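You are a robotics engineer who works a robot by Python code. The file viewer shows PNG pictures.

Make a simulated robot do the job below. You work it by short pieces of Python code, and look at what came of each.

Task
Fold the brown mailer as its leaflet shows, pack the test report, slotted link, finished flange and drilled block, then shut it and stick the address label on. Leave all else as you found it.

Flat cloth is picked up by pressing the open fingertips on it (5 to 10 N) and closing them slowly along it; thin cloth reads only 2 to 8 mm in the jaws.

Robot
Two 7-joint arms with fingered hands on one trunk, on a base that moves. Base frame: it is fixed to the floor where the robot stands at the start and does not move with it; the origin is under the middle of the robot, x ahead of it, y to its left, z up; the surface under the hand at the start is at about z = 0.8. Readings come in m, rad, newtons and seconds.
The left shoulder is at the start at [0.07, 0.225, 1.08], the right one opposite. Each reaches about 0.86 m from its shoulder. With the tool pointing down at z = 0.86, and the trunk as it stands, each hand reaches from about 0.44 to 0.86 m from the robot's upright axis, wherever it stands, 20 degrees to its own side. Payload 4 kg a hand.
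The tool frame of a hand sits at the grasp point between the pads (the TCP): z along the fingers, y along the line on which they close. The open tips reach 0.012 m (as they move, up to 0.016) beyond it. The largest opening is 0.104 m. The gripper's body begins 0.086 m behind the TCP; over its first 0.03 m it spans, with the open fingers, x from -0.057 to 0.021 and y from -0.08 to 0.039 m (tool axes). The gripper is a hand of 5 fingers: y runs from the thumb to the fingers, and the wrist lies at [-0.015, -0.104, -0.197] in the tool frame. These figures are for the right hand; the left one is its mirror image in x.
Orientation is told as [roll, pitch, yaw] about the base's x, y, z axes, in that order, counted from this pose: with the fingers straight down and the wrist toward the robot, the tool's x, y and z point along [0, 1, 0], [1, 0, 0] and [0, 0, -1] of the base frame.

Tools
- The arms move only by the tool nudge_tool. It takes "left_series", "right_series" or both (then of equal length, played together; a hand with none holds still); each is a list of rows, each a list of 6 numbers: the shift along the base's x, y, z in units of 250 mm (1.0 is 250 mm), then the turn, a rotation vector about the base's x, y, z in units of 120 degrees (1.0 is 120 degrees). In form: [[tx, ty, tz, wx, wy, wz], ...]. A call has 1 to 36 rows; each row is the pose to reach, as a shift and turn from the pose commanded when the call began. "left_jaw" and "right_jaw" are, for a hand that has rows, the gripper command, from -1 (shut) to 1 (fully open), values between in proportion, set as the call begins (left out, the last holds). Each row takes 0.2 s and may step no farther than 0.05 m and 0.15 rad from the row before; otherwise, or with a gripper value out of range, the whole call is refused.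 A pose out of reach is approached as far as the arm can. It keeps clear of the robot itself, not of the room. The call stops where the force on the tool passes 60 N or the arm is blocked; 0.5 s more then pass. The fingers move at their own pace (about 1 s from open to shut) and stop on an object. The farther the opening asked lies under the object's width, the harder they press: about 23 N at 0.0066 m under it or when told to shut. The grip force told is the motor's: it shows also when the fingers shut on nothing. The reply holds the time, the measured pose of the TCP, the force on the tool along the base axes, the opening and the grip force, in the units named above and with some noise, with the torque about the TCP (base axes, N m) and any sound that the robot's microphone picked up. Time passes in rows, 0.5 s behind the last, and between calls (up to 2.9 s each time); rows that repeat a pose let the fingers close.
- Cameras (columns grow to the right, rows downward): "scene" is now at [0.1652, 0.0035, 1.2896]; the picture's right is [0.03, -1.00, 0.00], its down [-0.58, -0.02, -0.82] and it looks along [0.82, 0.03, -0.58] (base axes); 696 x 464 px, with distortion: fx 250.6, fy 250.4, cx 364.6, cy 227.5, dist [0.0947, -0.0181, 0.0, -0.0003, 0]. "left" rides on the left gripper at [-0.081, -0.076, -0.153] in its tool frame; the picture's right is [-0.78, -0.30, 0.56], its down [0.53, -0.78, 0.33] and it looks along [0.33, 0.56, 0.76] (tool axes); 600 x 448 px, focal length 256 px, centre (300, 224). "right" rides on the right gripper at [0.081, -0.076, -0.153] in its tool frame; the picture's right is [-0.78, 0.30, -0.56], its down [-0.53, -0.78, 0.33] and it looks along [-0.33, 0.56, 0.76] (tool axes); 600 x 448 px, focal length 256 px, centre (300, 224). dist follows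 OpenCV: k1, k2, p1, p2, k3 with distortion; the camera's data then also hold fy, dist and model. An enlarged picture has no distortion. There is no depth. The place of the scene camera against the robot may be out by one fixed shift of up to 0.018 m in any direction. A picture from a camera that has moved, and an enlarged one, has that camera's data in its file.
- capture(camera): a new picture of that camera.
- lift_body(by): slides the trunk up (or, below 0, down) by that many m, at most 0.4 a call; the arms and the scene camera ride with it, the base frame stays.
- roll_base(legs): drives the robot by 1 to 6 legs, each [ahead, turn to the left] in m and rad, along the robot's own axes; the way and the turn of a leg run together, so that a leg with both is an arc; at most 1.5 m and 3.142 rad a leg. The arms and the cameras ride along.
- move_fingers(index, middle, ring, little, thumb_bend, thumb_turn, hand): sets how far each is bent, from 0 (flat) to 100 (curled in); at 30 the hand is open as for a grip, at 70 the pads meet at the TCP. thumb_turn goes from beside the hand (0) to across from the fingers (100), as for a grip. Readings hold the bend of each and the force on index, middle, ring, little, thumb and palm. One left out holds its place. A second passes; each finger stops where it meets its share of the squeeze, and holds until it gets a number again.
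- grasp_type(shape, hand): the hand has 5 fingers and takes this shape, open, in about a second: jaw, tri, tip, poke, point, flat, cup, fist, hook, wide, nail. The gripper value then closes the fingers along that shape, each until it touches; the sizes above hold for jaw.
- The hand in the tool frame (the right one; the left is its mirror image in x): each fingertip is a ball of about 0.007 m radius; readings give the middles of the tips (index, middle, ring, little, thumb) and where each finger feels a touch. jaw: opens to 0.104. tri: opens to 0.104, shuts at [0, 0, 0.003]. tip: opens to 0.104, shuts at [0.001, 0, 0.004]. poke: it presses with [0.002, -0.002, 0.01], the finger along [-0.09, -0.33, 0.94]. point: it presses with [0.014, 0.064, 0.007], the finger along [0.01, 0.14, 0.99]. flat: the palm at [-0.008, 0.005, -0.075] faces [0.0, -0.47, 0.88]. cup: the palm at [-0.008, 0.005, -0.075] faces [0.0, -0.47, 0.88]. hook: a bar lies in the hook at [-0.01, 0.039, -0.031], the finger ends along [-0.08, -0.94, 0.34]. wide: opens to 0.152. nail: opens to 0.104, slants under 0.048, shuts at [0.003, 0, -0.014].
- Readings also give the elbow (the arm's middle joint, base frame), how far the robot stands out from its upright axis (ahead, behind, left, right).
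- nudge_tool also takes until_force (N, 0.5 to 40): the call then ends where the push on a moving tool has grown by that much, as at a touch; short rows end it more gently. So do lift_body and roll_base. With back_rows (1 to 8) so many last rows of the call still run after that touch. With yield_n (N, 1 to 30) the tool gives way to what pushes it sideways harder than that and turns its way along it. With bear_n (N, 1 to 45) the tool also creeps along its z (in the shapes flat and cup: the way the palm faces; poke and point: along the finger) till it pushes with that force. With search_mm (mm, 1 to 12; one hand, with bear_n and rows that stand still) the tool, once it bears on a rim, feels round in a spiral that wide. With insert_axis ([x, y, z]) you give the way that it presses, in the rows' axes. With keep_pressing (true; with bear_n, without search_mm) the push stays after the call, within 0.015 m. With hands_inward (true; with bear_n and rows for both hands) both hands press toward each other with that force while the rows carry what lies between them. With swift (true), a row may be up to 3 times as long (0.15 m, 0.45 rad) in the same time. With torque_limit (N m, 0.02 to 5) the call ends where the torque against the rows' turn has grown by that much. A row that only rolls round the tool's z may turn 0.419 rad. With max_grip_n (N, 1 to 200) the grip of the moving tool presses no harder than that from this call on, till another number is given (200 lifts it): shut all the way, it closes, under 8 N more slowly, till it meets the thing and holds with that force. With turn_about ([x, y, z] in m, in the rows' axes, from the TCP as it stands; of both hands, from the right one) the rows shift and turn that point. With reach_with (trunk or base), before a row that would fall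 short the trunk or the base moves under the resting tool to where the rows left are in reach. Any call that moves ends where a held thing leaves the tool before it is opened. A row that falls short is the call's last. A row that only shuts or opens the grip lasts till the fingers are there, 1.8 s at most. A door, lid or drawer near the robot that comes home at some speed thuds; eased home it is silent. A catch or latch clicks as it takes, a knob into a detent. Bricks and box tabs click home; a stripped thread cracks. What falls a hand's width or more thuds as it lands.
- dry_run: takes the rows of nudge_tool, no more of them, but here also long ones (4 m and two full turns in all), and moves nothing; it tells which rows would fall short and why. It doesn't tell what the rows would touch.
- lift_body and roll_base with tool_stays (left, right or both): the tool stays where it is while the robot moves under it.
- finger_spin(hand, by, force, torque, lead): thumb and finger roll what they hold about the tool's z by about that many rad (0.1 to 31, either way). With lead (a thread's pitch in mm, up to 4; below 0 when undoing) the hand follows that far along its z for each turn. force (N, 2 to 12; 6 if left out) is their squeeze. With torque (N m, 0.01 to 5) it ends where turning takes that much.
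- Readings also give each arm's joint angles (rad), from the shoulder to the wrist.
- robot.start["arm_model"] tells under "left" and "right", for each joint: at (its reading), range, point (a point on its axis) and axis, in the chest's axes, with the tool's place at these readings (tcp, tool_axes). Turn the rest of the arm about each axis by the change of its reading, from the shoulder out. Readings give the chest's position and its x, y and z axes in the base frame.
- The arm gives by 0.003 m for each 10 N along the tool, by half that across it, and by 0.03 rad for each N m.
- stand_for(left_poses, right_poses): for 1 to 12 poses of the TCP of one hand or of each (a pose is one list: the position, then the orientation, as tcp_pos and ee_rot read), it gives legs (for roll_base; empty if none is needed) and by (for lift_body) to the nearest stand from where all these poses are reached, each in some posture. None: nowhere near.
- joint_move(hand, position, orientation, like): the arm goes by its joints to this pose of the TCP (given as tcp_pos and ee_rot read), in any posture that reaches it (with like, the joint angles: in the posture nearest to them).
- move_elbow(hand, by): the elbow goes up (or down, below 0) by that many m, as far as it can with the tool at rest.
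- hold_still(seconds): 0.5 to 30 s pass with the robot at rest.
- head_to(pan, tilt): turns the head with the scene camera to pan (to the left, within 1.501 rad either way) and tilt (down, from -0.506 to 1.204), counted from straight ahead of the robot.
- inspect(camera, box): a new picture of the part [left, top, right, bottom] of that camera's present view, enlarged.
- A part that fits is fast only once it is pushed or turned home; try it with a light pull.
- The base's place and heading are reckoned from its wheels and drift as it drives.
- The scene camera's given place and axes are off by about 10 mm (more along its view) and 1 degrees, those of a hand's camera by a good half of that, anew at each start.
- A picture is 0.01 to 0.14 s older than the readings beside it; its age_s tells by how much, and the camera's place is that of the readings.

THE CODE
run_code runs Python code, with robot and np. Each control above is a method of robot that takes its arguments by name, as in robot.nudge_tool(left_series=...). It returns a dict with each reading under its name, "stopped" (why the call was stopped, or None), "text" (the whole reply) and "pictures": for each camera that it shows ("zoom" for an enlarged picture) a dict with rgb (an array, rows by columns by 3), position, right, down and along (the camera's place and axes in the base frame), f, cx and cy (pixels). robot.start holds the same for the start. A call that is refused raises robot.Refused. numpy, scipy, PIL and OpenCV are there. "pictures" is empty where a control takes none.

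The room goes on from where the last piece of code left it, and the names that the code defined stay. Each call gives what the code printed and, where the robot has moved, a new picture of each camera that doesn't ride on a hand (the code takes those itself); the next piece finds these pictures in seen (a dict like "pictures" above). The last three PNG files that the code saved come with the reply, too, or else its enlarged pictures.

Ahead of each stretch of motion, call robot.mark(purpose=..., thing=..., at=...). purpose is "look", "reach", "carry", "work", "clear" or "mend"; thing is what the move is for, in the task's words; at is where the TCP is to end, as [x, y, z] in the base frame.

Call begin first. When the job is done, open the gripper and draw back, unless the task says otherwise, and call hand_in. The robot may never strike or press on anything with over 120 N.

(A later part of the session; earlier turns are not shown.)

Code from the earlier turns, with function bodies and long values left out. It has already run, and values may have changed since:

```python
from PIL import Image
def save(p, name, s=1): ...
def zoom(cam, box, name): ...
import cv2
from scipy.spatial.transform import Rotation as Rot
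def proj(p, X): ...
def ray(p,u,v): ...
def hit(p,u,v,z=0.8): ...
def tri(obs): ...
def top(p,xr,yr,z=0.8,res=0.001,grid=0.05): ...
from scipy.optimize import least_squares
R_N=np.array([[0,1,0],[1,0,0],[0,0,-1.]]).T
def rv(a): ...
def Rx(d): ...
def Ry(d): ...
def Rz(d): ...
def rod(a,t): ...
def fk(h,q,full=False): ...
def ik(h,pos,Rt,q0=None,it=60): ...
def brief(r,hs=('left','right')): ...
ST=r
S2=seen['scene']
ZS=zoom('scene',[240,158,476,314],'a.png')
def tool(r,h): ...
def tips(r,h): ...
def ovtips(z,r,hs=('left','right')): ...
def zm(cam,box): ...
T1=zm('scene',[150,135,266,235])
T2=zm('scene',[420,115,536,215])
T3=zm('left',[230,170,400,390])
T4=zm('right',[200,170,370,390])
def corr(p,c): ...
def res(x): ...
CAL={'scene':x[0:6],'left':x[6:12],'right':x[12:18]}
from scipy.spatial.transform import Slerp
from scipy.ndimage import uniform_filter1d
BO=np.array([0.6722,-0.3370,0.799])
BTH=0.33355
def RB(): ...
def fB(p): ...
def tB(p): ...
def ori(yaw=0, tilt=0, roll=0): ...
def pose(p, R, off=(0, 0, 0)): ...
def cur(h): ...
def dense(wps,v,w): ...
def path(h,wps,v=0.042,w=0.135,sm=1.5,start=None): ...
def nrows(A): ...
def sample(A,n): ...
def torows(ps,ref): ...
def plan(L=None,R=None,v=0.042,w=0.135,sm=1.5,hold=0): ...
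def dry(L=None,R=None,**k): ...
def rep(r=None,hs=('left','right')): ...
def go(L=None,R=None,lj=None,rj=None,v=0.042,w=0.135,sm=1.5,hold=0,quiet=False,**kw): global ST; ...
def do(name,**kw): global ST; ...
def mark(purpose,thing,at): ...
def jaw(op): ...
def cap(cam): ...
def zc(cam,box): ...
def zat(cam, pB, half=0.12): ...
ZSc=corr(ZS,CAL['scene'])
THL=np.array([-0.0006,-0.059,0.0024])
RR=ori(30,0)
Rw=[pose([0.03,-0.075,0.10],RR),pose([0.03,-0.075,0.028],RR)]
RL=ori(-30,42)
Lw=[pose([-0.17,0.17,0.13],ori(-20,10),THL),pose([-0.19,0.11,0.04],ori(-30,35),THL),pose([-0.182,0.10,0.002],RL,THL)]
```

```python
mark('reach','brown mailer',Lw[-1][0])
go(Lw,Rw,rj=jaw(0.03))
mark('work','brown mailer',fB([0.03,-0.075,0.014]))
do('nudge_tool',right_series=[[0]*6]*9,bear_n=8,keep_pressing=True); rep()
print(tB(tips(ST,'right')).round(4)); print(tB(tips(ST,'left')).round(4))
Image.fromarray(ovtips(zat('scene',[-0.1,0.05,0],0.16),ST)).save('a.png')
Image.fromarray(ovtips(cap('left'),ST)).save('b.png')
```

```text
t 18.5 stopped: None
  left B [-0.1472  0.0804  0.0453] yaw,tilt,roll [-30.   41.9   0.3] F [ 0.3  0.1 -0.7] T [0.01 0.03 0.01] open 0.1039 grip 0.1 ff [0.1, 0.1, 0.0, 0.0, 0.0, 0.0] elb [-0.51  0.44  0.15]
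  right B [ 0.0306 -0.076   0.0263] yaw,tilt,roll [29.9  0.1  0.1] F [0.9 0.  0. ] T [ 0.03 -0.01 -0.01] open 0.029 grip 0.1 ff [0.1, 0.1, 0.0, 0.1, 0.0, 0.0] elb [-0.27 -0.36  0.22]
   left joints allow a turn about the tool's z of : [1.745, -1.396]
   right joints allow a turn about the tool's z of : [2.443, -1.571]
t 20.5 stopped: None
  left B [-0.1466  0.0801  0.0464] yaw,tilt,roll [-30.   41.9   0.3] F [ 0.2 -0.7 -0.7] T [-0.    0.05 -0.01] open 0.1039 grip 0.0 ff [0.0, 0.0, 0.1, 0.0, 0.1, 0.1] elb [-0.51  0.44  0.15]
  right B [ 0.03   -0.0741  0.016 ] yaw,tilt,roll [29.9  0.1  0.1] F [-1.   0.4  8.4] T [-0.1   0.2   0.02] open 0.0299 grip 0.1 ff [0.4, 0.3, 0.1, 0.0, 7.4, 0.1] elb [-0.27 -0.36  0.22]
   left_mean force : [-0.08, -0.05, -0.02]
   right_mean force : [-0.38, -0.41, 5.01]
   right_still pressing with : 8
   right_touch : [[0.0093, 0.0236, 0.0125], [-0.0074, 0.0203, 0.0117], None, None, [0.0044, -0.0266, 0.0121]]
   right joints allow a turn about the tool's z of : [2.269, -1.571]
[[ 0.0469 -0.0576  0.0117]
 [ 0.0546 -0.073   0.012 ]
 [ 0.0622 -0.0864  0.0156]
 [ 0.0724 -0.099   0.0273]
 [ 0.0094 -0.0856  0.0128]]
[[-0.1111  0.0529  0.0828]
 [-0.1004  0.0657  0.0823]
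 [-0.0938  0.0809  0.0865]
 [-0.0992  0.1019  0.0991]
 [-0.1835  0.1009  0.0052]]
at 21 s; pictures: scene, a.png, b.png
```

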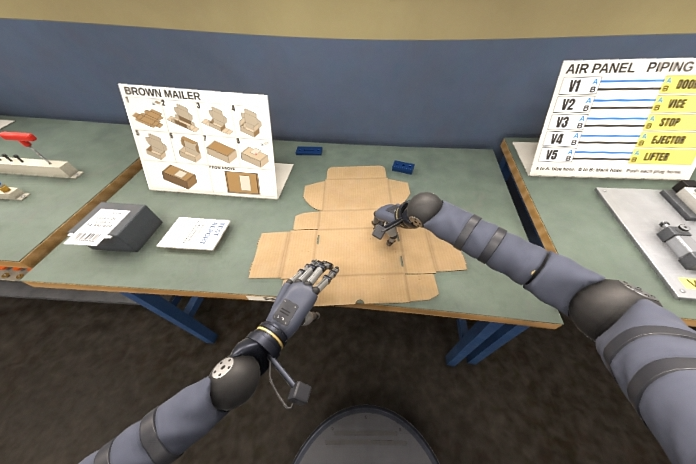

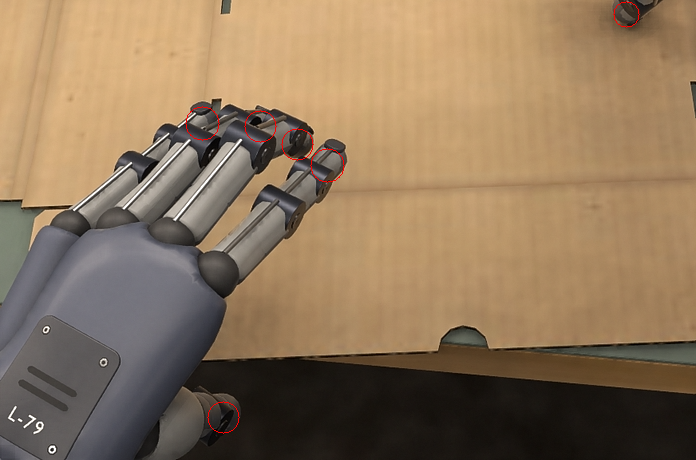

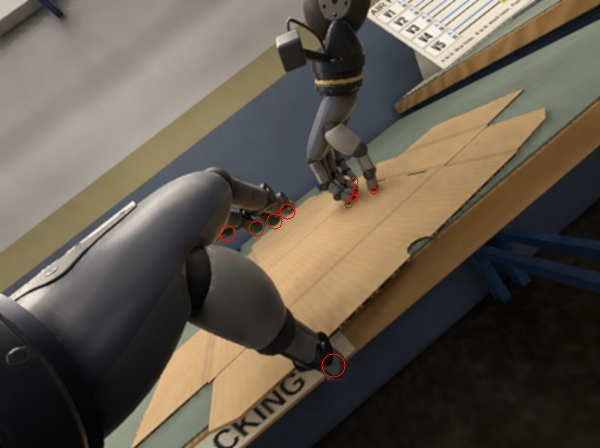

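```python
BO[2]=0.800
def arcF(a,r=0.064,o=0.010,Y=0.10):
    a=np.radians(a); return [-0.081-r*np.cos(a)-o*np.sin(a),Y,0.003+r*np.sin(a)-o*np.cos(a)]
Lw=[pose([-0.178,0.10,-0.018],RL,THL),pose([-0.157,0.10,-0.020],RL,THL),pose([-0.156,0.10,-0.004],RL,THL)]
Lw+=[pose(arcF(a,r,o),RL,THL) for a,r,o in [(15,0.072,0.012),(30,0.068,0.012),(45,0.065,0.011),(60,0.064,0.010),(75,0.064,0.010),(90,0.064,0.010)]]
mark('work','brown mailer',Lw[-1][0])
go(Lw,v=0.012,sm=1.0,hold=2); rep(hs=['right'])
print(tB(tips(ST,'left')).round(4))
Image.fromarray(ovtips(zat('scene',[-0.05,0.0,0.03],0.25),ST)).save('a.png')
Image.fromarray(np.hstack([cap('left')['rgb'],cap('right')['rgb']])).save('b.png')
```

```text
t 24.5 stopped: None
  left B [-0.0546  0.0798  0.106 ] yaw,tilt,roll [-30.   42.2  -0.2] F [ 0.2  0.8 -0.7] T [ 0.02 -0.01  0.01] open 0.1022 grip 0.0 ff [0.0, 0.0, 0.0, 0.1, 0.1, 0.1] elb [-0.41  0.45  0.17]
   left_mean force : [0.26, 0.43, -0.07]
   right_mean force : [0.23, 0.26, 7.4]
   right_still pressing with : 8
   right_touch : [[0.0103, 0.0212, 0.012], [-0.0076, 0.0188, 0.012], None, None, [0.0039, -0.021, 0.0106]]
   left joints allow a turn about the tool's z of : [5.236, -1.571]
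t 24.5 stopped: None
  right B [ 0.0313 -0.0743  0.0146] yaw,tilt,roll [29.8  0.4  0.1] F [ 0.5 -1.2  8.3] T [0.   0.   0.02] open 0.0288 grip 0.1 ff [3.6, 0.6, 0.0, 0.0, 4.2, 0.1] elb [-0.27 -0.36  0.21]
   left_mean force : [0.26, 0.43, -0.07]
   right_mean force : [0.23, 0.26, 7.4]
   right_still pressing with : 8
   right_touch : [[0.0103, 0.0212, 0.012], [-0.0076, 0.0188, 0.012], None, None, [0.0039, -0.021, 0.0106]]
   left joints allow a turn about the tool's z of : [5.236, -1.571]
[[-0.0191  0.0528  0.1427]
 [-0.0084  0.0657  0.1421]
 [-0.0018  0.081   0.1462]
 [-0.0072  0.102   0.1585]
 [-0.0914  0.1002  0.0646]]
at 25 s; pictures: scene, a.png, b.png
```

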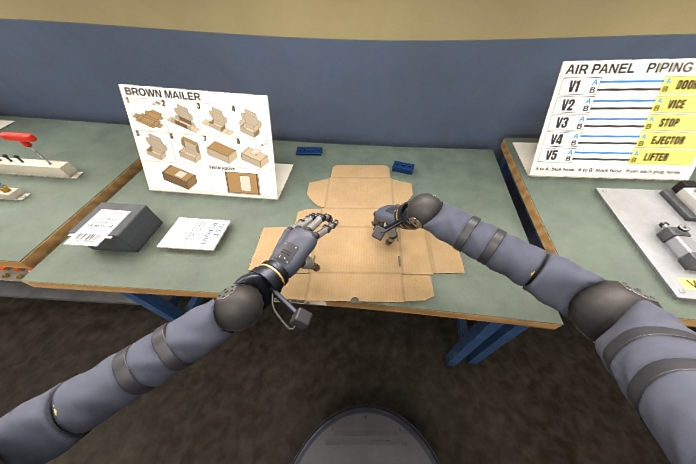

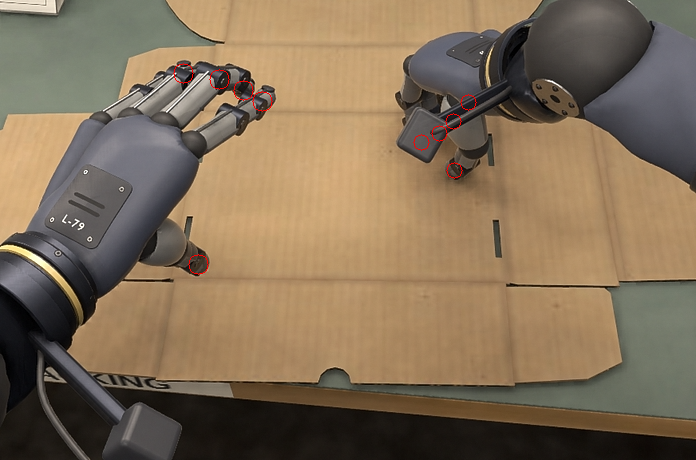

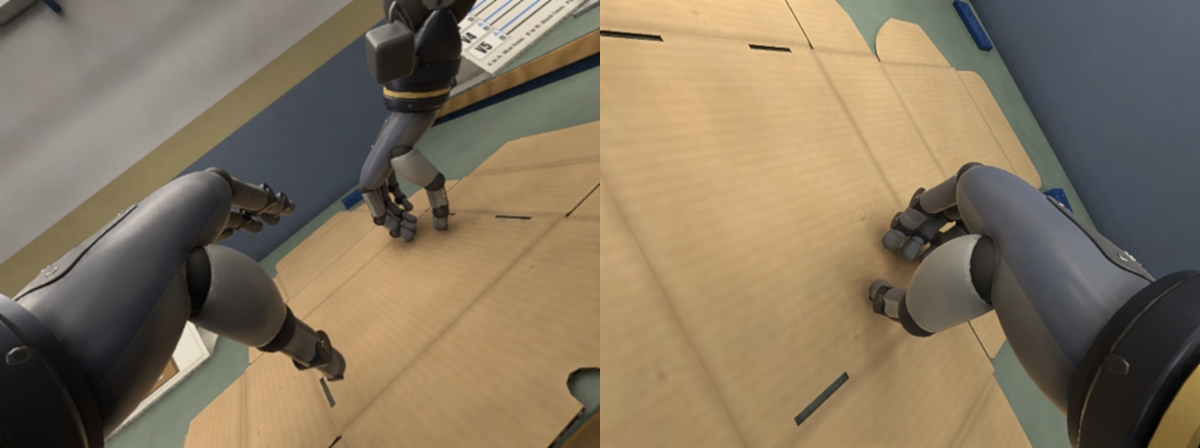

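```python
r16={'left_tcp_pos':[0.5132,-0.1578,1.1128],'left_ee_rot':[0,0.001,0.291],'right_tcp_pos':[0.6574,-0.5286,1.133],'right_ee_rot':[0.001,-0.001,0.289]}
def toTool(r,h,X): p,R=tool(r,h); return (X-p)@R
c1=corr(T1,CAL['scene']); c3=corr(T3,CAL['left']); c2=corr(T2,CAL['scene']); c4=corr(T4,CAL['right'])
for n,a,b in [('IP',(280,336),(297,372)),('MCP',(245,235),(222,320)),('CMC',(210,68),(70,215)),('nail',(289,413),(344,422))]:
    X,e=tri([(c1,*a),(c3,*b)]); print(n,toTool(r16,'left',X).round(4),np.round(e,4))
for n,a,b in [('IP',(347,303),(283,357)),('MCP',(364,200),(352,305)),('nail',(344,386),(237,407))]:
    X,e=tri([(c2,*a),(c4,*b)]); print(n,toTool(r16,'right',X).round(4),np.round(e,4))
def topB(p,xr=(-0.22,0.42),yr=(-0.33,0.33),z=0.003,res=0.0007,grid=0.05):
    xs=np.arange(xr[1],xr[0],-res); ys=np.arange(yr[1],yr[0],-res)
    Y,X=np.meshgrid(ys,xs); P=fB(np.stack([X,Y,np.full_like(X,z)],-1))
    uv=proj(p,P).astype(np.float32)
    im=np.ascontiguousarray(cv2.remap(p['rgb'],uv[...,0],uv[...,1],cv2.INTER_CUBIC))
    for x in np.arange(np.ceil(xr[0]/grid)*grid,xr[1],grid):
        r=int(round((xr[1]-x)/res)); cv2.putText(im,'%.2f'%x,(2,r+4),0,0.35,(255,255,0),1)
        for y in np.arange(np.ceil(yr[0]/grid)*grid,yr[1],grid):
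            cv2.circle(im,(int(round((yr[1]-y)/res)),r),1,(255,0,0),-1)
    for y in np.arange(np.ceil(yr[0]/grid)*grid,yr[1],grid):
        cv2.putText(im,'%.2f'%y,(int(round((yr[1]-y)/res))-14,12),0,0.35,(255,255,0),1)
    return im
ZS=zc('scene',[240,158,476,314]); save(ZS,'a.png')
save(zc('left',[330,0,530,260]),'b.png')
```

```text
IP [-0.0011 -0.0527 -0.0178] [0.0002 0.0002]
MCP [-0.0026 -0.0413 -0.0481] [0.0012 0.0012]
CMC [-0.0123 -0.0285 -0.0955] [0.0007 0.0007]
nail [ 0.0011 -0.066   0.003 ] [0.0002 0.0002]
IP [ 0.0003 -0.0523 -0.0182] [0.0004 0.0004]
MCP [ 0.0025 -0.0409 -0.0475] [0.001 0.001]
nail [-0.0028 -0.0653  0.0046] [0.0003 0.0003]
at 25 s; pictures: a.png, b.png
```

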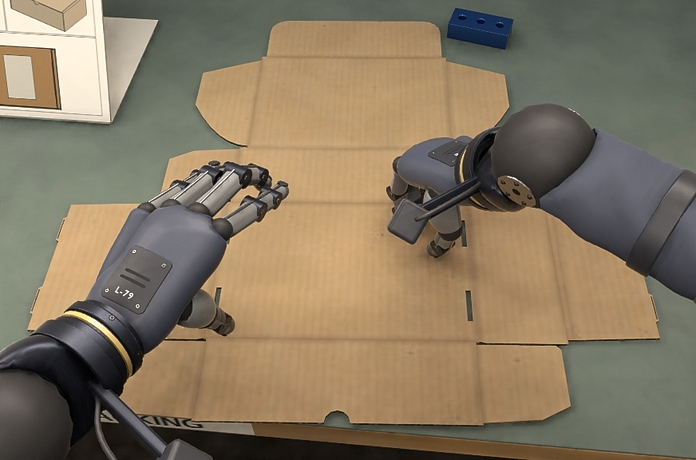

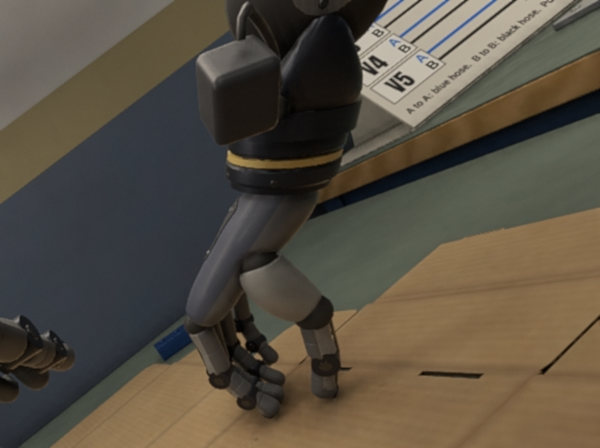

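```python
E1=hit(ZSc,0,399,0.800); E2=hit(ZSc,640,457,0.800)
et=(E1-E2)/np.linalg.norm(E1-E2); EN=np.array([et[1],-et[0],0]); ED=EN@E1; ETH=np.arctan2(EN[1],EN[0]); print('edge normal',np.degrees(ETH),ED)
def fitbox(obs,setit=True):
    # obs: (pic,u,v,box point)
    global BO,BTH
    def f(x): return np.concatenate([proj(p,np.r_[x[:2],0.8]+rv([0,0,x[2]])@np.array(b,float))-[u,v] for p,u,v,b in obs])
    s=least_squares(f,[BO[0],BO[1],BTH]); print('box',s.x[:2].round(4),np.degrees(s.x[2]).round(2),'res',s.fun.round(1))
    if setit: BO=np.r_[s.x[:2],0.8]; BTH=s.x[2]
    print('edge X at Y=+-0.2:',[round(float((ED-EN@fB([0,y,0]))/(EN@RB()[:,0])),4) for y in (0.2,-0.2)])
fitbox([(ZS,469.5,305,[-0.0423,-0.1173,0.003]),(ZS,71,205,[0.0732,0.2846,0.003]),(ZS,27,331,[-0.0732,0.2846,0.003]),(ZS,660,338,[-0.0732,-0.2846,0.003]),(ZS,203,72,[0.2834,0.1826,0.003]),(ZS,506,73,[0.2834,-0.1826,0.003]),(ZS,484,424,[-0.1565,-0.1209,0.003])])
rep()
rb=np.array(ST['robot x, y, heading']); print(tB([rb[0],rb[1],0.8]), np.degrees(rb[2]), ED-EN[:2]@rb[:2])
```

```text
edge normal 11.35271745920752 0.43797467477339835
box [ 0.6773 -0.3314] 15.85 res [ 0.4  0.6  0.1  0.2  0.  -1.5  0.5 -0.6 -0.8  0.4 -0.7  1.3  0.1  0.1]
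edge X at Y=+-0.2: [-0.1456, -0.1771]
t 24.5 stopped: None
  left B [-0.0655  0.0726  0.106 ] yaw,tilt,roll [-26.8  42.2  -0.2] F [ 0.1  0.8 -0.7] T [ 0.02 -0.01  0.01] open 0.1022 grip 0.0 ff [0.0, 0.0, 0.0, 0.1, 0.1, 0.1] elb [-0.44  0.42  0.17]
  right B [ 0.029  -0.0764  0.0146] yaw,tilt,roll [33.1  0.4  0.1] F [ 0.6 -1.2  8.3] T [0.   0.   0.02] open 0.0288 grip 0.1 ff [3.6, 0.6, 0.0, 0.0, 4.2, 0.1] elb [-0.25 -0.38  0.21]
   left_mean force : [0.26, 0.43, -0.07]
   right_mean force : [0.23, 0.26, 7.4]
   right_still pressing with : 8
   right_touch : [[0.0103, 0.0212, 0.012], [-0.0076, 0.0188, 0.012], None, None, [0.0039, -0.021, 0.0106]]
   left joints allow a turn about the tool's z of : [5.236, -1.571]
[-0.57184045 -0.0269973   0.        ] 16.501184499767707 0.4071095606318419
at 25 s; pictures: none, as the robot has not moved
```

```python
Lw=[pose([-0.068,0.085,0.035],ori(-25,6),THL),pose([-0.068,0.085,0.016],ori(-25,0),THL)]
mark('reach','brown mailer',Lw[-1][0])
go(Lw)
do('nudge_tool',left_series=[[0]*6]*4,bear_n=7,keep_pressing=True); rep()
newO=BO.copy(); newO[:2]=rb[:2]+np.array([np.cos(rb[2]),np.sin(rb[2])])*0.45+np.array([-np.sin(rb[2]),np.cos(rb[2])])*0.015
newO=newO+EN*(ED+0.048-EN@newO); print(newO,tB(newO))
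dR=rv([0,0,ETH-BTH])
tg={h:(newO+dR@(cur(h)[0]-BO),dR@cur(h)[1]) for h in ('left','right')}
dry([tg['left']],[tg['right']],v=0.015)
```

```text
t 26.4 stopped: None
  left B [-0.0129  0.0606  0.0188] yaw,tilt,roll [-25.3  -0.1  -0.4] F [1.2 0.4 0.8] T [ 0.03 -0.04  0.02] open 0.1022 grip 0.1 ff [0.0, 0.0, 0.1, 0.1, 0.0, 0.0] elb [-0.29  0.37  0.22]
   right_still pressing with : 8
   right_touch : [None, [-0.0071, 0.0205, 0.0121], None, None, [0.0042, -0.0303, 0.0118]]
   left joints allow a turn about the tool's z of : [2.618, -1.571]
t 27.7 stopped: None
  left B [-0.0138  0.0609  0.0127] yaw,tilt,roll [-25.3   0.7   0. ] F [-1.2  0.3  6.1] T [-0.09 -0.31  0.04] open 0.1015 grip 0.1 ff [0.0, 5.8, 0.0, 0.0, 0.1, 0.0] elb [-0.29  0.37  0.22]
  right B [ 0.0271 -0.0757  0.0156] yaw,tilt,roll [33.   0.2  0.1] F [-0.5  0.2 10.7] T [-0.16  0.25  0.01] open 0.0299 grip 0.1 ff [0.0, 0.0, 0.0, 0.0, 9.8, 0.0] elb [-0.25 -0.38  0.21]
   left_mean force : [-0.53, 0.16, 3.14]
   left_still pressing with : 7
   left_touch : [None, [0.0093, 0.062, 0.0102], None, None, None]
   right_mean force : [-0.24, 0.6, 8.05]
   right_still pressing with : 8
   right_touch : [None, None, None, None, [0.0035, -0.0279, 0.0124]]
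   left joints allow a turn about the tool's z of : [2.443, -2.793]
[ 0.56991501 -0.36977381  0.8       ] [-0.11379416 -0.00753631  0.        ]
rows 10 every row is in reach
left fingertips at the last pose, as now bent (base frame): [[0.6, -0.332, 0.807], [0.605, -0.316, 0.807], [0.61, -0.299, 0.809], [0.611, -0.284, 0.828], [0.488, -0.298, 0.808]]
right fingertips at the last pose, as now bent (base frame): [[0.623, -0.421, 0.806], [0.636, -0.432, 0.807], [0.647, -0.444, 0.81], [0.661, -0.453, 0.822], [0.596, -0.457, 0.806]]
at 28 s; pictures: scene
```

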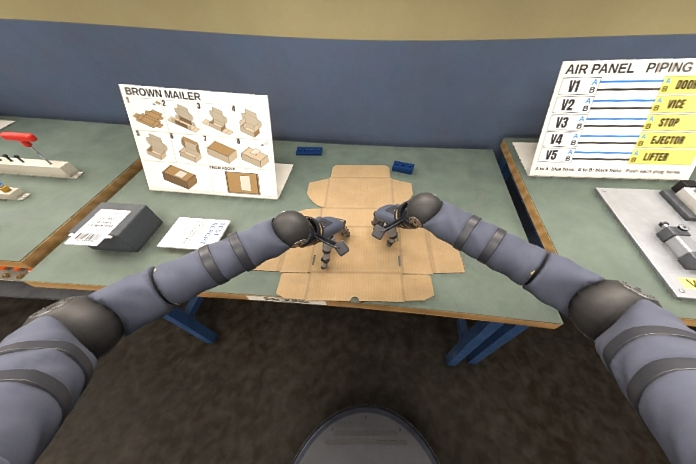

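```python
mark('work','brown mailer',tg['right'][0])
go([tg['left']],[tg['right']],v=0.015,bear_n=5)
ZS=zc('scene',[225,180,495,358]); save(ZS,'a.png')
```

```text
t 30.2 stopped: None
  left B [-0.1199  0.0536  0.0144] yaw,tilt,roll [-29.3   0.8   0.2] F [ 1.3 -0.1  7.1] T [-0.12 -0.4   0.09] open 0.104 grip 0.2 ff [0.1, 6.7, 0.0, 0.0, 0.1, 0.0] elb [-0.34  0.4   0.2 ]
  right B [-0.0918 -0.0867  0.0148] yaw,tilt,roll [28.6  0.2 -0.1] F [ 2.  -0.   4.4] T [-0.03  0.07  0.  ] open 0.0321 grip 0.1 ff [0.0, 0.0, 0.1, 0.1, 4.1, 0.0] elb [-0.31 -0.43  0.19]
   left_touch : [None, [0.0086, 0.0607, 0.0117], None, None, None]
   right_touch : [None, None, None, None, [0.0044, -0.0266, 0.0121]]
   left joints allow a turn about the tool's z of : [3.665, -1.222]
   right joints allow a turn about the tool's z of : [1.222, -3.665]
at 30 s; pictures: scene, a.png
```

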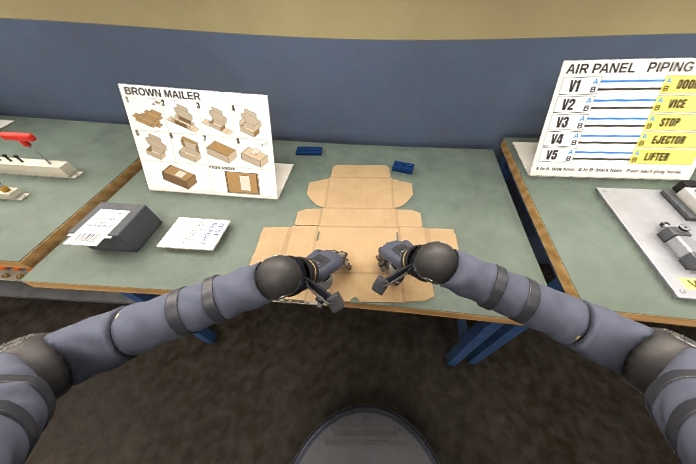

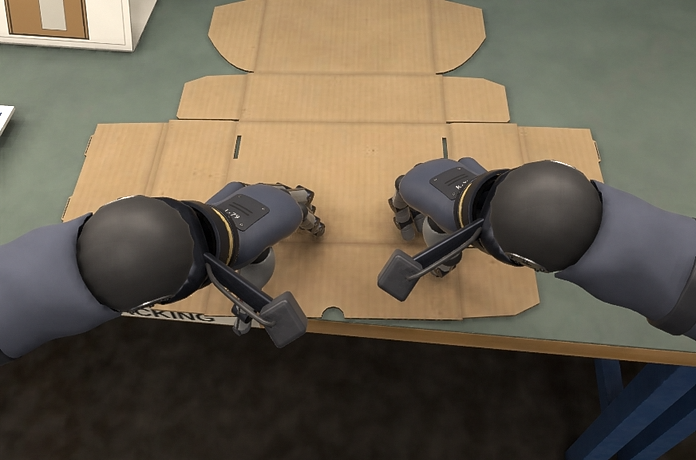

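```python
def up(h,dz): p,R=cur(h); return (p+[0,0,dz],R)
Lw=[up('left',0.015),pose([0.005,0.03,0.026],ori(-20,0))]
Rw=[up('right',0.02),pose([-0.06,-0.22,0.08],ori(45,0)),pose([-0.05,-0.33,0.06],ori(60,0))]
mark('mend','brown mailer',Lw[-1][0])
go(Lw,Rw)
do('grasp_type',shape='wide',hand='left'); print(ST['left_fingertips'],ST['left_bend'])
do('grasp_type',shape='flat',hand='right'); print(ST['right_fingertips'],ST['right_bend'])
do('nudge_tool',left_series=[[0]*6]*10,bear_n=8); rep()
ZS=zc('scene',[225,170,525,358]); save(ZS,'a.png')
Image.fromarray(np.hstack([cap('left')['rgb'],cap('right')['rgb']])).save('b.png')
```

```text
t 32.9 stopped: None
  left B [0.0036 0.0292 0.0232] yaw,tilt,roll [-20.4  -1.1  -0.3] F [-0.4  0.3 -0.5] T [0.   0.   0.02] open 0.1038 grip 0.1 ff [0.0, 0.1, 0.1, 0.0, 0.1, 0.1] elb [-0.27  0.33  0.21]
  right B [-0.0506 -0.3311  0.0584] yaw,tilt,roll [60.  -0.1  0. ] F [-0.5 -0.3 -0.7] T [ 0.03 -0.02 -0.04] open 0.0323 grip 0.2 ff [0.1, 0.1, 0.0, 0.0, 0.0, 0.0] elb [-0.38 -0.54  0.29]
   left joints allow a turn about the tool's z of : [2.094, -1.571]
   right joints allow a turn about the tool's z of : [3.316, -2.443]
[[-0.006, 0.0811, -0.0127], [0.0108, 0.0823, -0.0114], [0.0285, 0.0806, -0.0151], [0.0441, 0.0732, -0.032], [0.0004, -0.0833, -0.0136]] [15.0, 17.0, 15.0, 5.0, 0.0, 100.0]
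[[0.0115, 0.0909, -0.0195], [-0.0111, 0.0988, -0.0129], [-0.0314, 0.091, -0.0169], [-0.0535, 0.072, -0.0323], [0.0461, 0.0539, -0.0466]] [5.0, 5.0, 6.0, 7.0, 33.0, 15.0]
t 37.2 stopped: None
  left B [ 0.0027  0.0301 -0.0058] yaw,tilt,roll [-20.3  -0.   -0.3] F [-1.6  0.8  5.6] T [-0.15 -0.53  0.02] open 0.1516 grip 0.0 ff [0.1, 6.0, 0.0, 0.0, 0.0, 0.0] elb [-0.28  0.32  0.2 ]
  right B [-0.0521 -0.3296  0.0594] yaw,tilt,roll [60.  -0.1  0. ] F [-0.1  0.5  0.4] T [ 0.04 -0.    0.  ] open 0.0 grip 0.1 ff [0.1, 0.0, 0.0, 0.0, 0.0, 0.0] elb [-0.38 -0.54  0.29]
   left_mean force : [-0.5, 0.07, 1.58]
   left_touch : [None, [0.0101, 0.0876, -0.0072], None, None, None]
   right_mean force : [-0.03, -0.01, 0.06]
   left joints allow a turn about the tool's z of : [1.92, -2.094]
at 37 s; pictures: scene, a.png, b.png
```

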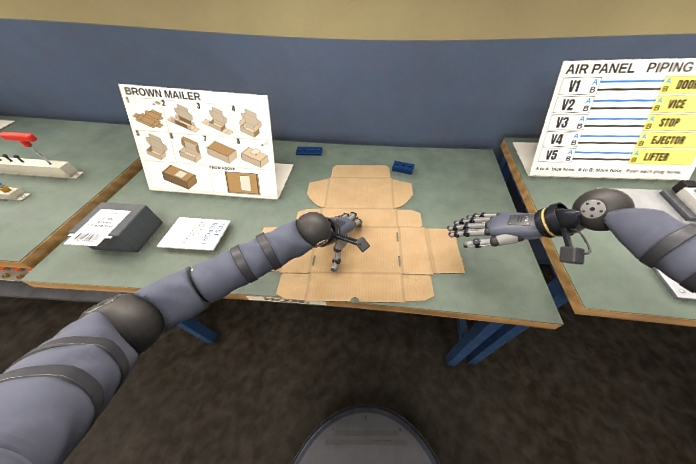

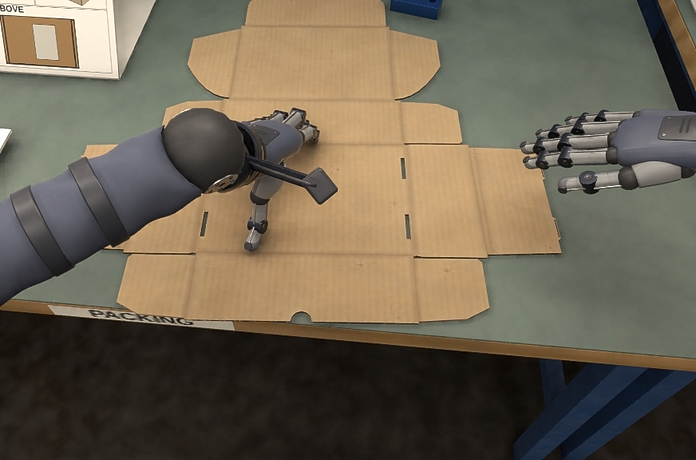

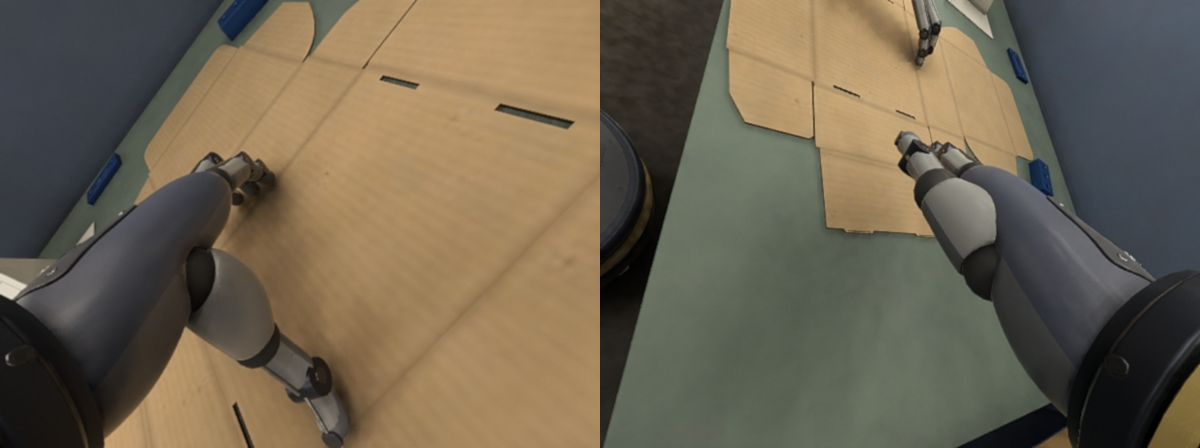

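```python
def topick(z,pB): return proj(z,fB(pB))
fitbox([(ZS,408.5,226,[-0.0423,-0.1173,0.003]),(ZS,403.5,167.5,[0.0423,-0.1173,0.003]),(ZS,204,224,[-0.0423,0.1173,0.003]),(ZS,87,145,[0.0732,0.2846,0.003]),(ZS,560,253,[-0.0732,-0.2846,0.003]),(ZS,193,39,[0.2834,0.1826,0.003]),(ZS,437,38,[0.2834,-0.1826,0.003]),(ZS,419,323,[-0.1565,-0.1209,0.003])])
p0,R0_=cur('left'); R1=Rot.from_rotvec(R0_[:,0]*np.radians(-1.6)).as_matrix()@R0_
print('tilt check',(R1@np.array([0,-0.083,-0.0136]))[2],(R0_@np.array([0,-0.083,-0.0136]))[2])
dR=rv([0,0,ETH-BTH]); tgL=(newO+dR@(p0-BO),dR@R1)
def lerp(a,b,t): return (a[0]+(b[0]-a[0])*t,Slerp([0,1],Rot.from_matrix([a[1],b[1]]))(t).as_matrix())
mark('work','brown mailer',tgL[0])
go([(p0,R1),lerp((p0,R1),tgL,0.02)+(0.001,),lerp((p0,R1),tgL,0.28)],v=0.012,bear_n=9)
ZS=zc('scene',[225,170,525,358]); save(ZS,'a.png')
```

```text
box [ 0.6772 -0.331 ] 15.75 res [-0.6  0.4 -0.3  0.4 -0.4 -0.3 -0.1  0.1  1.5 -0.6 -0.2 -0.7 -0.   2.2  0.  -1. ]
edge X at Y=+-0.2: [-0.1459, -0.1766]
tilt check 0.011277060585766899 0.013599830000354167
t 39.2 stopped: None
  left B [-0.0272  0.0279 -0.0054] yaw,tilt,roll [-21.4   0.9  -0.1] F [ 3.3 -0.2  9. ] T [ 0.07  0.11 -0.17] open 0.1516 grip 0.0 ff [0.1, 3.9, 0.0, 0.1, 5.3, 0.0] elb [-0.29  0.34  0.19]
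   left_touch : [None, [0.0099, 0.0873, -0.0073], None, None, [0.001, -0.0847, -0.0103]]
   left joints allow a turn about the tool's z of : [2.793, -1.571]
at 39 s; pictures: scene, a.png
```

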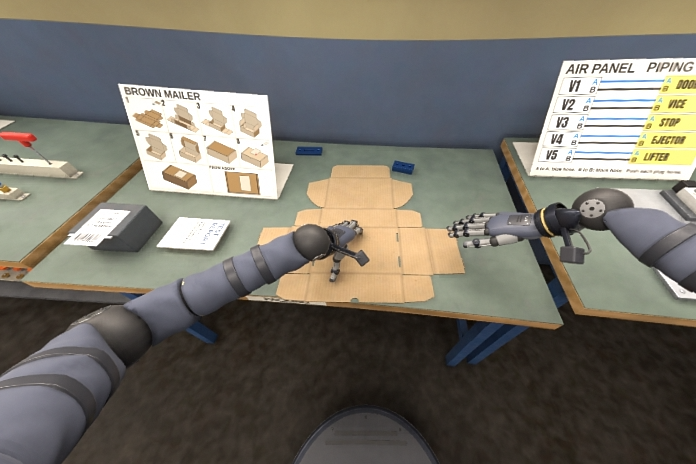

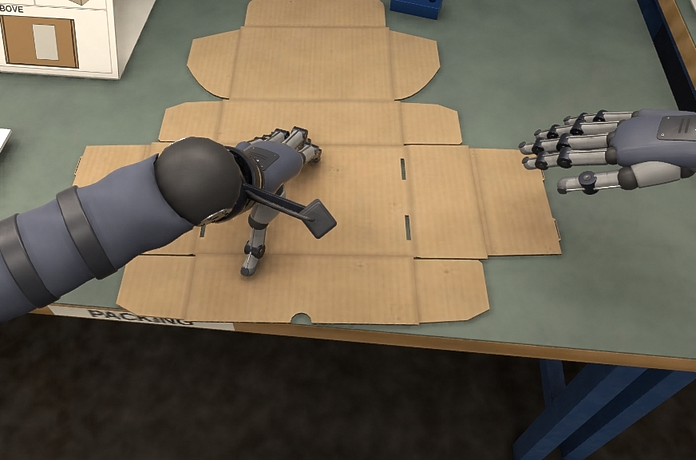

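```python
MLw=np.array([0.0108,0.0823,-0.0114]); MRf=np.array([-0.0111,0.0988,-0.0129])
RLp=ori(-15,-12); RRp=ori(50,-15)
Lw=[up('left',0.025),pose([0.085,0.235,0.035],RLp,MLw),pose([0.092,0.245,0.012],RLp,MLw)]
Rw=[pose([0.092,-0.247,0.035],RRp,MRf),pose([0.092,-0.247,0.012],RRp,MRf)]
mark('mend','brown mailer',Lw[-1][0])
go(Lw,Rw)
do('nudge_tool',left_series=[[0]*6]*5,right_series=[[0]*6]*5,bear_n=3); rep()
print(tB(tips(ST,'left')).round(4)); print(tB(tips(ST,'right')).round(4))
ZS=zc('scene',[225,170,525,358]); save(ZS,'a.png')
Image.fromarray(np.hstack([cap('left')['rgb'],cap('right')['rgb']])).save('b.png')
```

```text
t 41.7 stopped: None
  left B [0.0064 0.2546 0.0118] yaw,tilt,roll [-15.  -12.   -0.2] F [-0.3  0.2  0.5] T [-0.03 -0.01  0.  ] open 0.1515 grip 0.0 ff [0.0, 0.3, 0.0, 0.0, 0.1, 0.1] elb [-0.32  0.43  0.25]
  right B [ 0.0203 -0.3189  0.0222] yaw,tilt,roll [ 50.  -15.1   0.3] F [-0.1  0.8  0.1] T [ 0.02 -0.02  0.01] open 0.0 grip 0.0 ff [0.1, 0.0, 0.0, 0.0, 0.0, 0.0] elb [-0.29 -0.48  0.28]
   left_touch : [None, [0.0076, 0.088, -0.0061], None, None, None]
   left joints allow a turn about the tool's z of : [1.396, -2.443]
   right joints allow a turn about the tool's z of : [2.967, -1.047]
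t 43.0 stopped: None
  left B [0.0055 0.2535 0.0105] yaw,tilt,roll [-14.9 -11.3  -0.1] F [-0.9  1.3  3.2] T [-0.04 -0.28  0.02] open 0.1516 grip 0.0 ff [0.0, 3.3, 0.1, 0.0, 0.0, 0.1] elb [-0.33  0.43  0.25]
  right B [ 0.0171 -0.3215  0.0204] yaw,tilt,roll [ 50.  -15.1   0.2] F [-0.5 -0.2  0.2] T [0.01 0.01 0.02] open 0.0 grip 0.2 ff [0.1, 0.1, 0.1, 0.1, 0.0, 0.0] elb [-0.29 -0.48  0.27]
   left_mean force : [-0.76, 0.1, 2.39]
   left_touch : [None, [0.0082, 0.0868, -0.006], None, None, None]
   right_mean force : [0.11, 0.05, -0.04]
   left joints allow a turn about the tool's z of : [1.571, -2.443]
   right joints allow a turn about the tool's z of : [2.967, -1.047]
[[ 0.0855  0.2259  0.0082]
 [ 0.0894  0.2427  0.0068]
 [ 0.0947  0.2584  0.0111]
 [ 0.0975  0.2749  0.0318]
 [-0.0712  0.2732  0.0424]]
[[ 0.0714 -0.2379  0.0181]
 [ 0.0945 -0.2467  0.0112]
 [ 0.1067 -0.2668  0.0187]
 [ 0.112  -0.2931  0.0369]
 [ 0.0301 -0.2449  0.0517]]
at 43 s; pictures: scene, a.png, b.png
```

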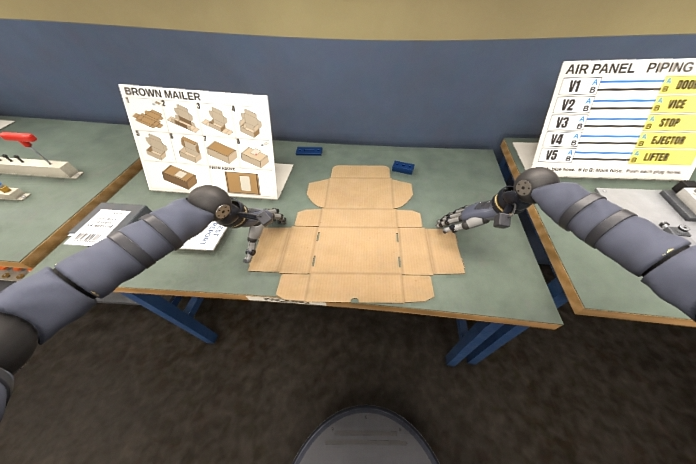

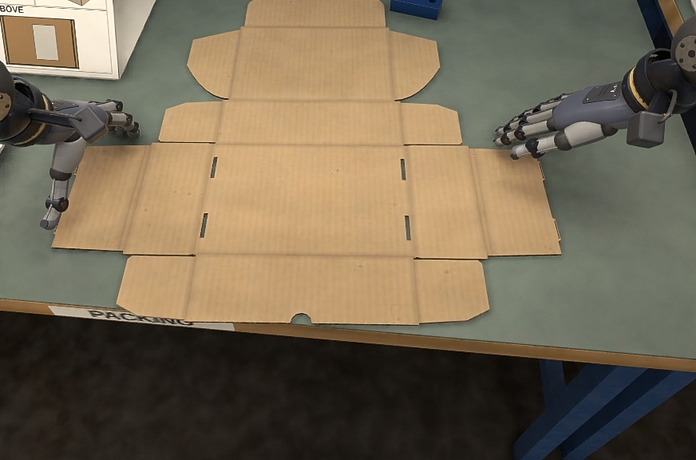

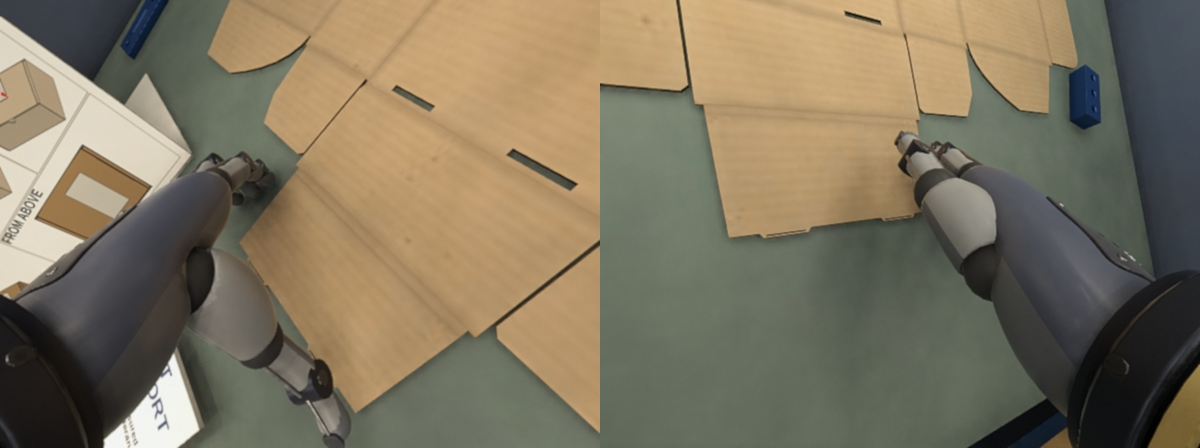

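```python
pL,RLc=cur('left'); pR,RRc=cur('right')
tLm=tB(tips(ST,'left'))[1]; tRm=tB(tips(ST,'right'))[1]
dR=rv([0,0,ETH-BTH]); RBn=rv([0,0,ETH])
def endp(h,tm,b):
    p,R=cur(h); off=R.T@(fB(tm)-p); R2=dR@R
    return (newO+RBn@np.array(b)-R2@off,R2)
Lw=[(pL+fB([0,0,0])-BO,RLc),(pL+RB()@[-0.003,0,0],RLc,0.002),endp('left',tLm,[0.081,0.243,tLm[2]])]
Rw=[(pR+RB()@[-0.002,0,-0.0058],RRc,0.004),endp('right',tRm,[0.079,-0.247,0.0054])]
mark('work','brown mailer',Rw[-1][0])
go(Lw,Rw,v=0.012,sm=1.0)
ZS=zc('scene',[225,170,525,368]); save(ZS,'a.png')
```

```text
t 46.7 stopped: None
  left B [-0.093   0.2459  0.0108] yaw,tilt,roll [-19.2 -11.6  -0.1] F [ 2. -0.  5.] T [-0.07 -0.35  0.09] open 0.1519 grip 0.0 ff [0.7, 3.6, 0.0, 0.0, 0.0, 0.1] elb [-0.39  0.47  0.27]
  right B [-0.1363 -0.3263  0.0141] yaw,tilt,roll [ 45.1 -14.8  -0.2] F [2.1 0.8 2.2] T [ 0.14 -0.24 -0.1 ] open 0.0 grip 0.2 ff [0.0, 2.5, 0.0, 0.0, 0.0, 0.0] elb [-0.4  -0.56  0.3 ]
   left_touch : [[-0.0062, 0.0839, -0.009], [0.0097, 0.0838, -0.0075], None, None, None]
   right_touch : [None, [-0.01, 0.1074, -0.0141], None, None, None]
   left joints allow a turn about the tool's z of : [3.142, -2.443]
   right joints allow a turn about the tool's z of : [2.618, -3.142]
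at 47 s; pictures: scene, a.png
```

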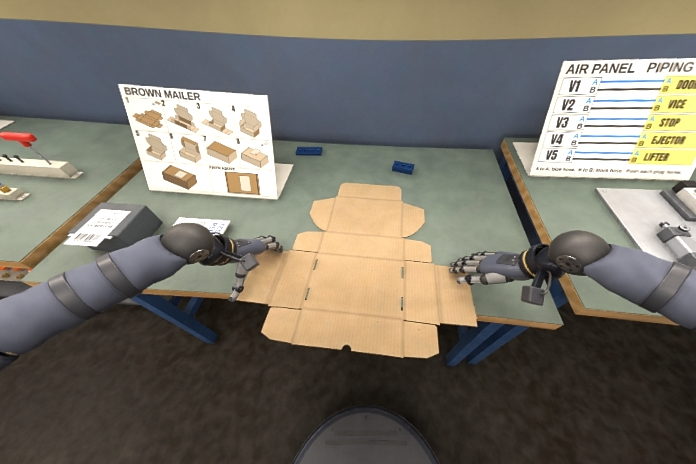

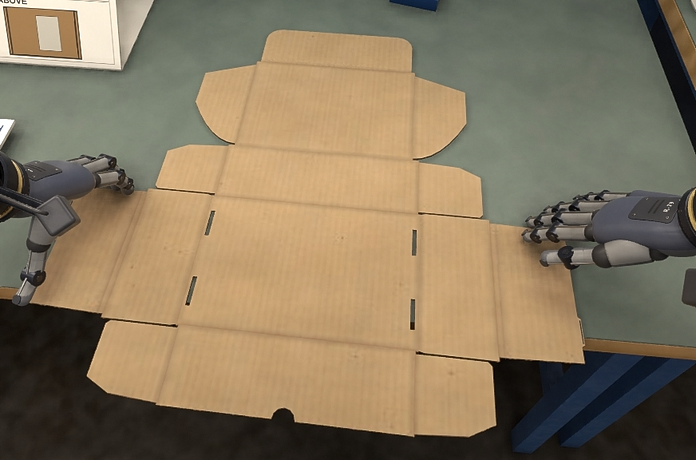

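```python
fitbox([(ZS,412.5,314,[-0.0423,-0.1173,0.003]),(ZS,414.5,242,[0.0423,-0.1173,0.003]),(ZS,191,290,[-0.0423,0.1173,0.003]),(ZS,209.5,222.5,[0.0423,0.1173,0.003]),(ZS,584,362,[-0.0732,-0.2846,0.003]),(ZS,206,73,[0.2834,0.1826,0.003]),(ZS,464,93,[0.2834,-0.1826,0.003])])
print(topick(ZS,[-0.1565,-0.1209,0.003]),topick(ZS,[-0.1565,0.1209,0.003]))
rep(); print(tB([rb[0],rb[1],0.8]))
for n,(u,v) in {'leafFR':(121,70)}.items(): print(n,tB(hit(ZS,u,v,0.8)))
print('report',[tB(hit(corr(S2,CAL['scene']),u,v,0.82)).round(3) for u,v in [(230,220),(213,249),(158,246),(179,217)]])
```

```text
box [ 0.5746 -0.3622] 10.39 res [ 0.2 -0.  -0.2 -0.2 -0.8  0.5 -0.3 -0.4  0.9  0.6 -1.4 -1.   1.5 -1.3]
edge X at Y=+-0.2: [-0.0574, -0.0507]
[414.19379815 434.83297705] [155.01570772 403.33594172]
t 46.7 stopped: None
  left B [-0.009   0.2484  0.0108] yaw,tilt,roll [-13.9 -11.6  -0.1] F [2.  0.1 5. ] T [-0.04 -0.36  0.09] open 0.1519 grip 0.0 ff [0.7, 3.6, 0.0, 0.0, 0.0, 0.1] elb [-0.33  0.45  0.27]
  right B [ 0.0013 -0.3254  0.0141] yaw,tilt,roll [ 50.5 -14.8  -0.2] F [2.  1.  2.2] T [ 0.16 -0.22 -0.1 ] open 0.0 grip 0.2 ff [0.0, 2.5, 0.0, 0.0, 0.0, 0.0] elb [-0.24 -0.58  0.3 ]
   left_touch : [[-0.0062, 0.0839, -0.009], [0.0097, 0.0838, -0.0075], None, None, None]
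   right_touch : [None, [-0.01, 0.1074, -0.0141], None, None, None]
   left joints allow a turn about the tool's z of : [3.142, -2.443]
   right joints allow a turn about the tool's z of : [2.618, -3.142]
[-0.46005016 -0.06958764  0.        ]
leafFR [0.27760054 0.30399506 0.        ]
report [array([0.157, 0.399, 0.02 ]), array([0.052, 0.395, 0.02 ]), array([0.048, 0.54 , 0.02 ]), array([0.152, 0.547, 0.02 ])]
at 47 s; pictures: none, as the robot has not moved
```

```python
TLw=np.array([0.0004,-0.0833,-0.0136])
RLt=ori(-58,14); RRi=ori(85,8)
pL,_=cur('left'); pR,_=cur('right')
Lw=[(pL+RB()@[0.004,0,0.03],cur('left')[1]),pose([-0.088,0.10,0.045],ori(-52,12),TLw),pose([-0.088,0.085,0.014],RLt,TLw)]
Rw=[(pR+RB()@[0.006,0,0.025],cur('right')[1]),pose([0.17,-0.235,0.035],ori(80,4),MRf),pose([0.185,-0.228,0.014],RRi,MRf)]
dry(Lw,Rw)
dry(None,Rw+[pose([0.185,-0.07,0.014],RRi,MRf),pose([0.16,-0.07,0.06],ori(90,0),MRf),pose([0.08,-0.07,0.05],ori(95,-10),MRf)])
```

```text
rows 9 every row is in reach
left fingertips at the last pose, as now bent (base frame): [[0.573, -0.42, 0.854], [0.587, -0.409, 0.853], [0.598, -0.396, 0.856], [0.604, -0.377, 0.874], [0.469, -0.295, 0.815]]
right fingertips at the last pose, as now bent (base frame): [[0.775, -0.561, 0.823], [0.797, -0.548, 0.819], [0.82, -0.556, 0.823], [0.844, -0.576, 0.833], [0.752, -0.606, 0.84]]
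rows 15 every row is in reach
right fingertips at the last pose, as now bent (base frame): [[0.644, -0.425, 0.859], [0.664, -0.41, 0.853], [0.687, -0.412, 0.859], [0.713, -0.424, 0.876], [0.627, -0.467, 0.889]]
at 47 s; pictures: scene
```

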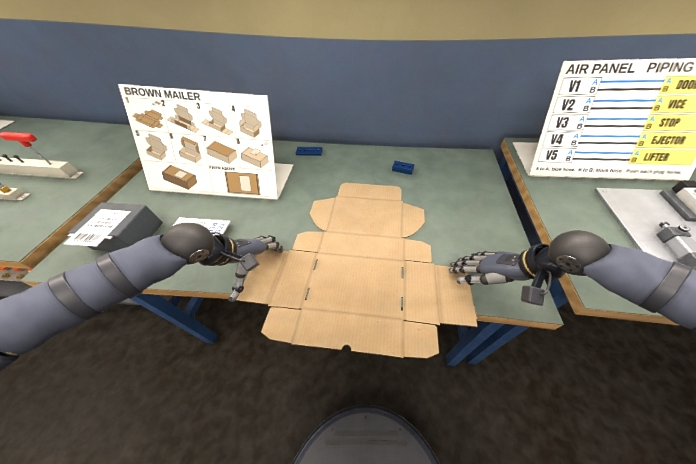

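```python
mark('reach','brown mailer',Lw[-1][0])
go(Lw,Rw)
Lw=[pose([-0.087,0.085,-0.002],RLt,TLw)]
mark('work','brown mailer',Lw[-1][0])
go(Lw,v=0.004,hold=2)
print(tB(tips(ST,'left')).round(4)); print(tB(tips(ST,'right')).round(4))
ZS=zc('scene',[225,150,555,368]); save(ZS,'a.png')
Image.fromarray(np.hstack([cap('left')['rgb'],cap('right')['rgb']])).save('b.png')
```

```text
t 49.0 stopped: None
  left B [-0.0456  0.0121  0.0216] yaw,tilt,roll [-58.2  13.5   0.2] F [1.2 0.4 0.2] T [ 0.02 -0.    0.  ] open 0.152 grip 0.1 ff [0.0, 0.0, 0.0, 0.1, 0.0, 0.0] elb [-0.29  0.4   0.21]
  right B [ 0.1664 -0.3235 -0.0156] yaw,tilt,roll [85.1  7.8  0.2] F [-0.6 -0.8  0.1] T [0.03 0.03 0.  ] open 0.0 grip 0.0 ff [0.0, 0.0, 0.1, 0.0, 0.0, 0.0] elb [-0.13 -0.46  0.25]
   left joints allow a turn about the tool's z of : [4.363, -2.094]
   right joints allow a turn about the tool's z of : [0.873, -0.349]
t 50.7 stopped: None
  left B [-0.0455  0.0122  0.0068] yaw,tilt,roll [-58.2  13.5  -0.4] F [-0.1 -0.5  3.3] T [0.26 0.2  0.04] open 0.152 grip 0.0 ff [0.1, 0.0, 0.0, 0.1, 3.9, 0.0] elb [-0.29  0.39  0.21]
   left_mean force : [-0.52, -0.56, 3.65]
   left_touch : [None, None, None, None, [0.002, -0.0847, -0.0095]]
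   right_mean force : [0.44, -0.35, 0.27]
   left joints allow a turn about the tool's z of : [4.363, -2.269]
[[-0.0102 -0.0571  0.0405]
 [ 0.0047 -0.0479  0.0395]
 [ 0.0187 -0.0383  0.0429]
 [ 0.0276 -0.0208  0.0609]
 [-0.0904  0.0842  0.0023]]
[[ 0.1622 -0.2307  0.0205]
 [ 0.1867 -0.2252  0.0137]
 [ 0.2077 -0.2346  0.0212]
 [ 0.2266 -0.2588  0.0314]
 [ 0.1315 -0.2707  0.039 ]]
at 51 s; pictures: scene, a.png, b.png
```

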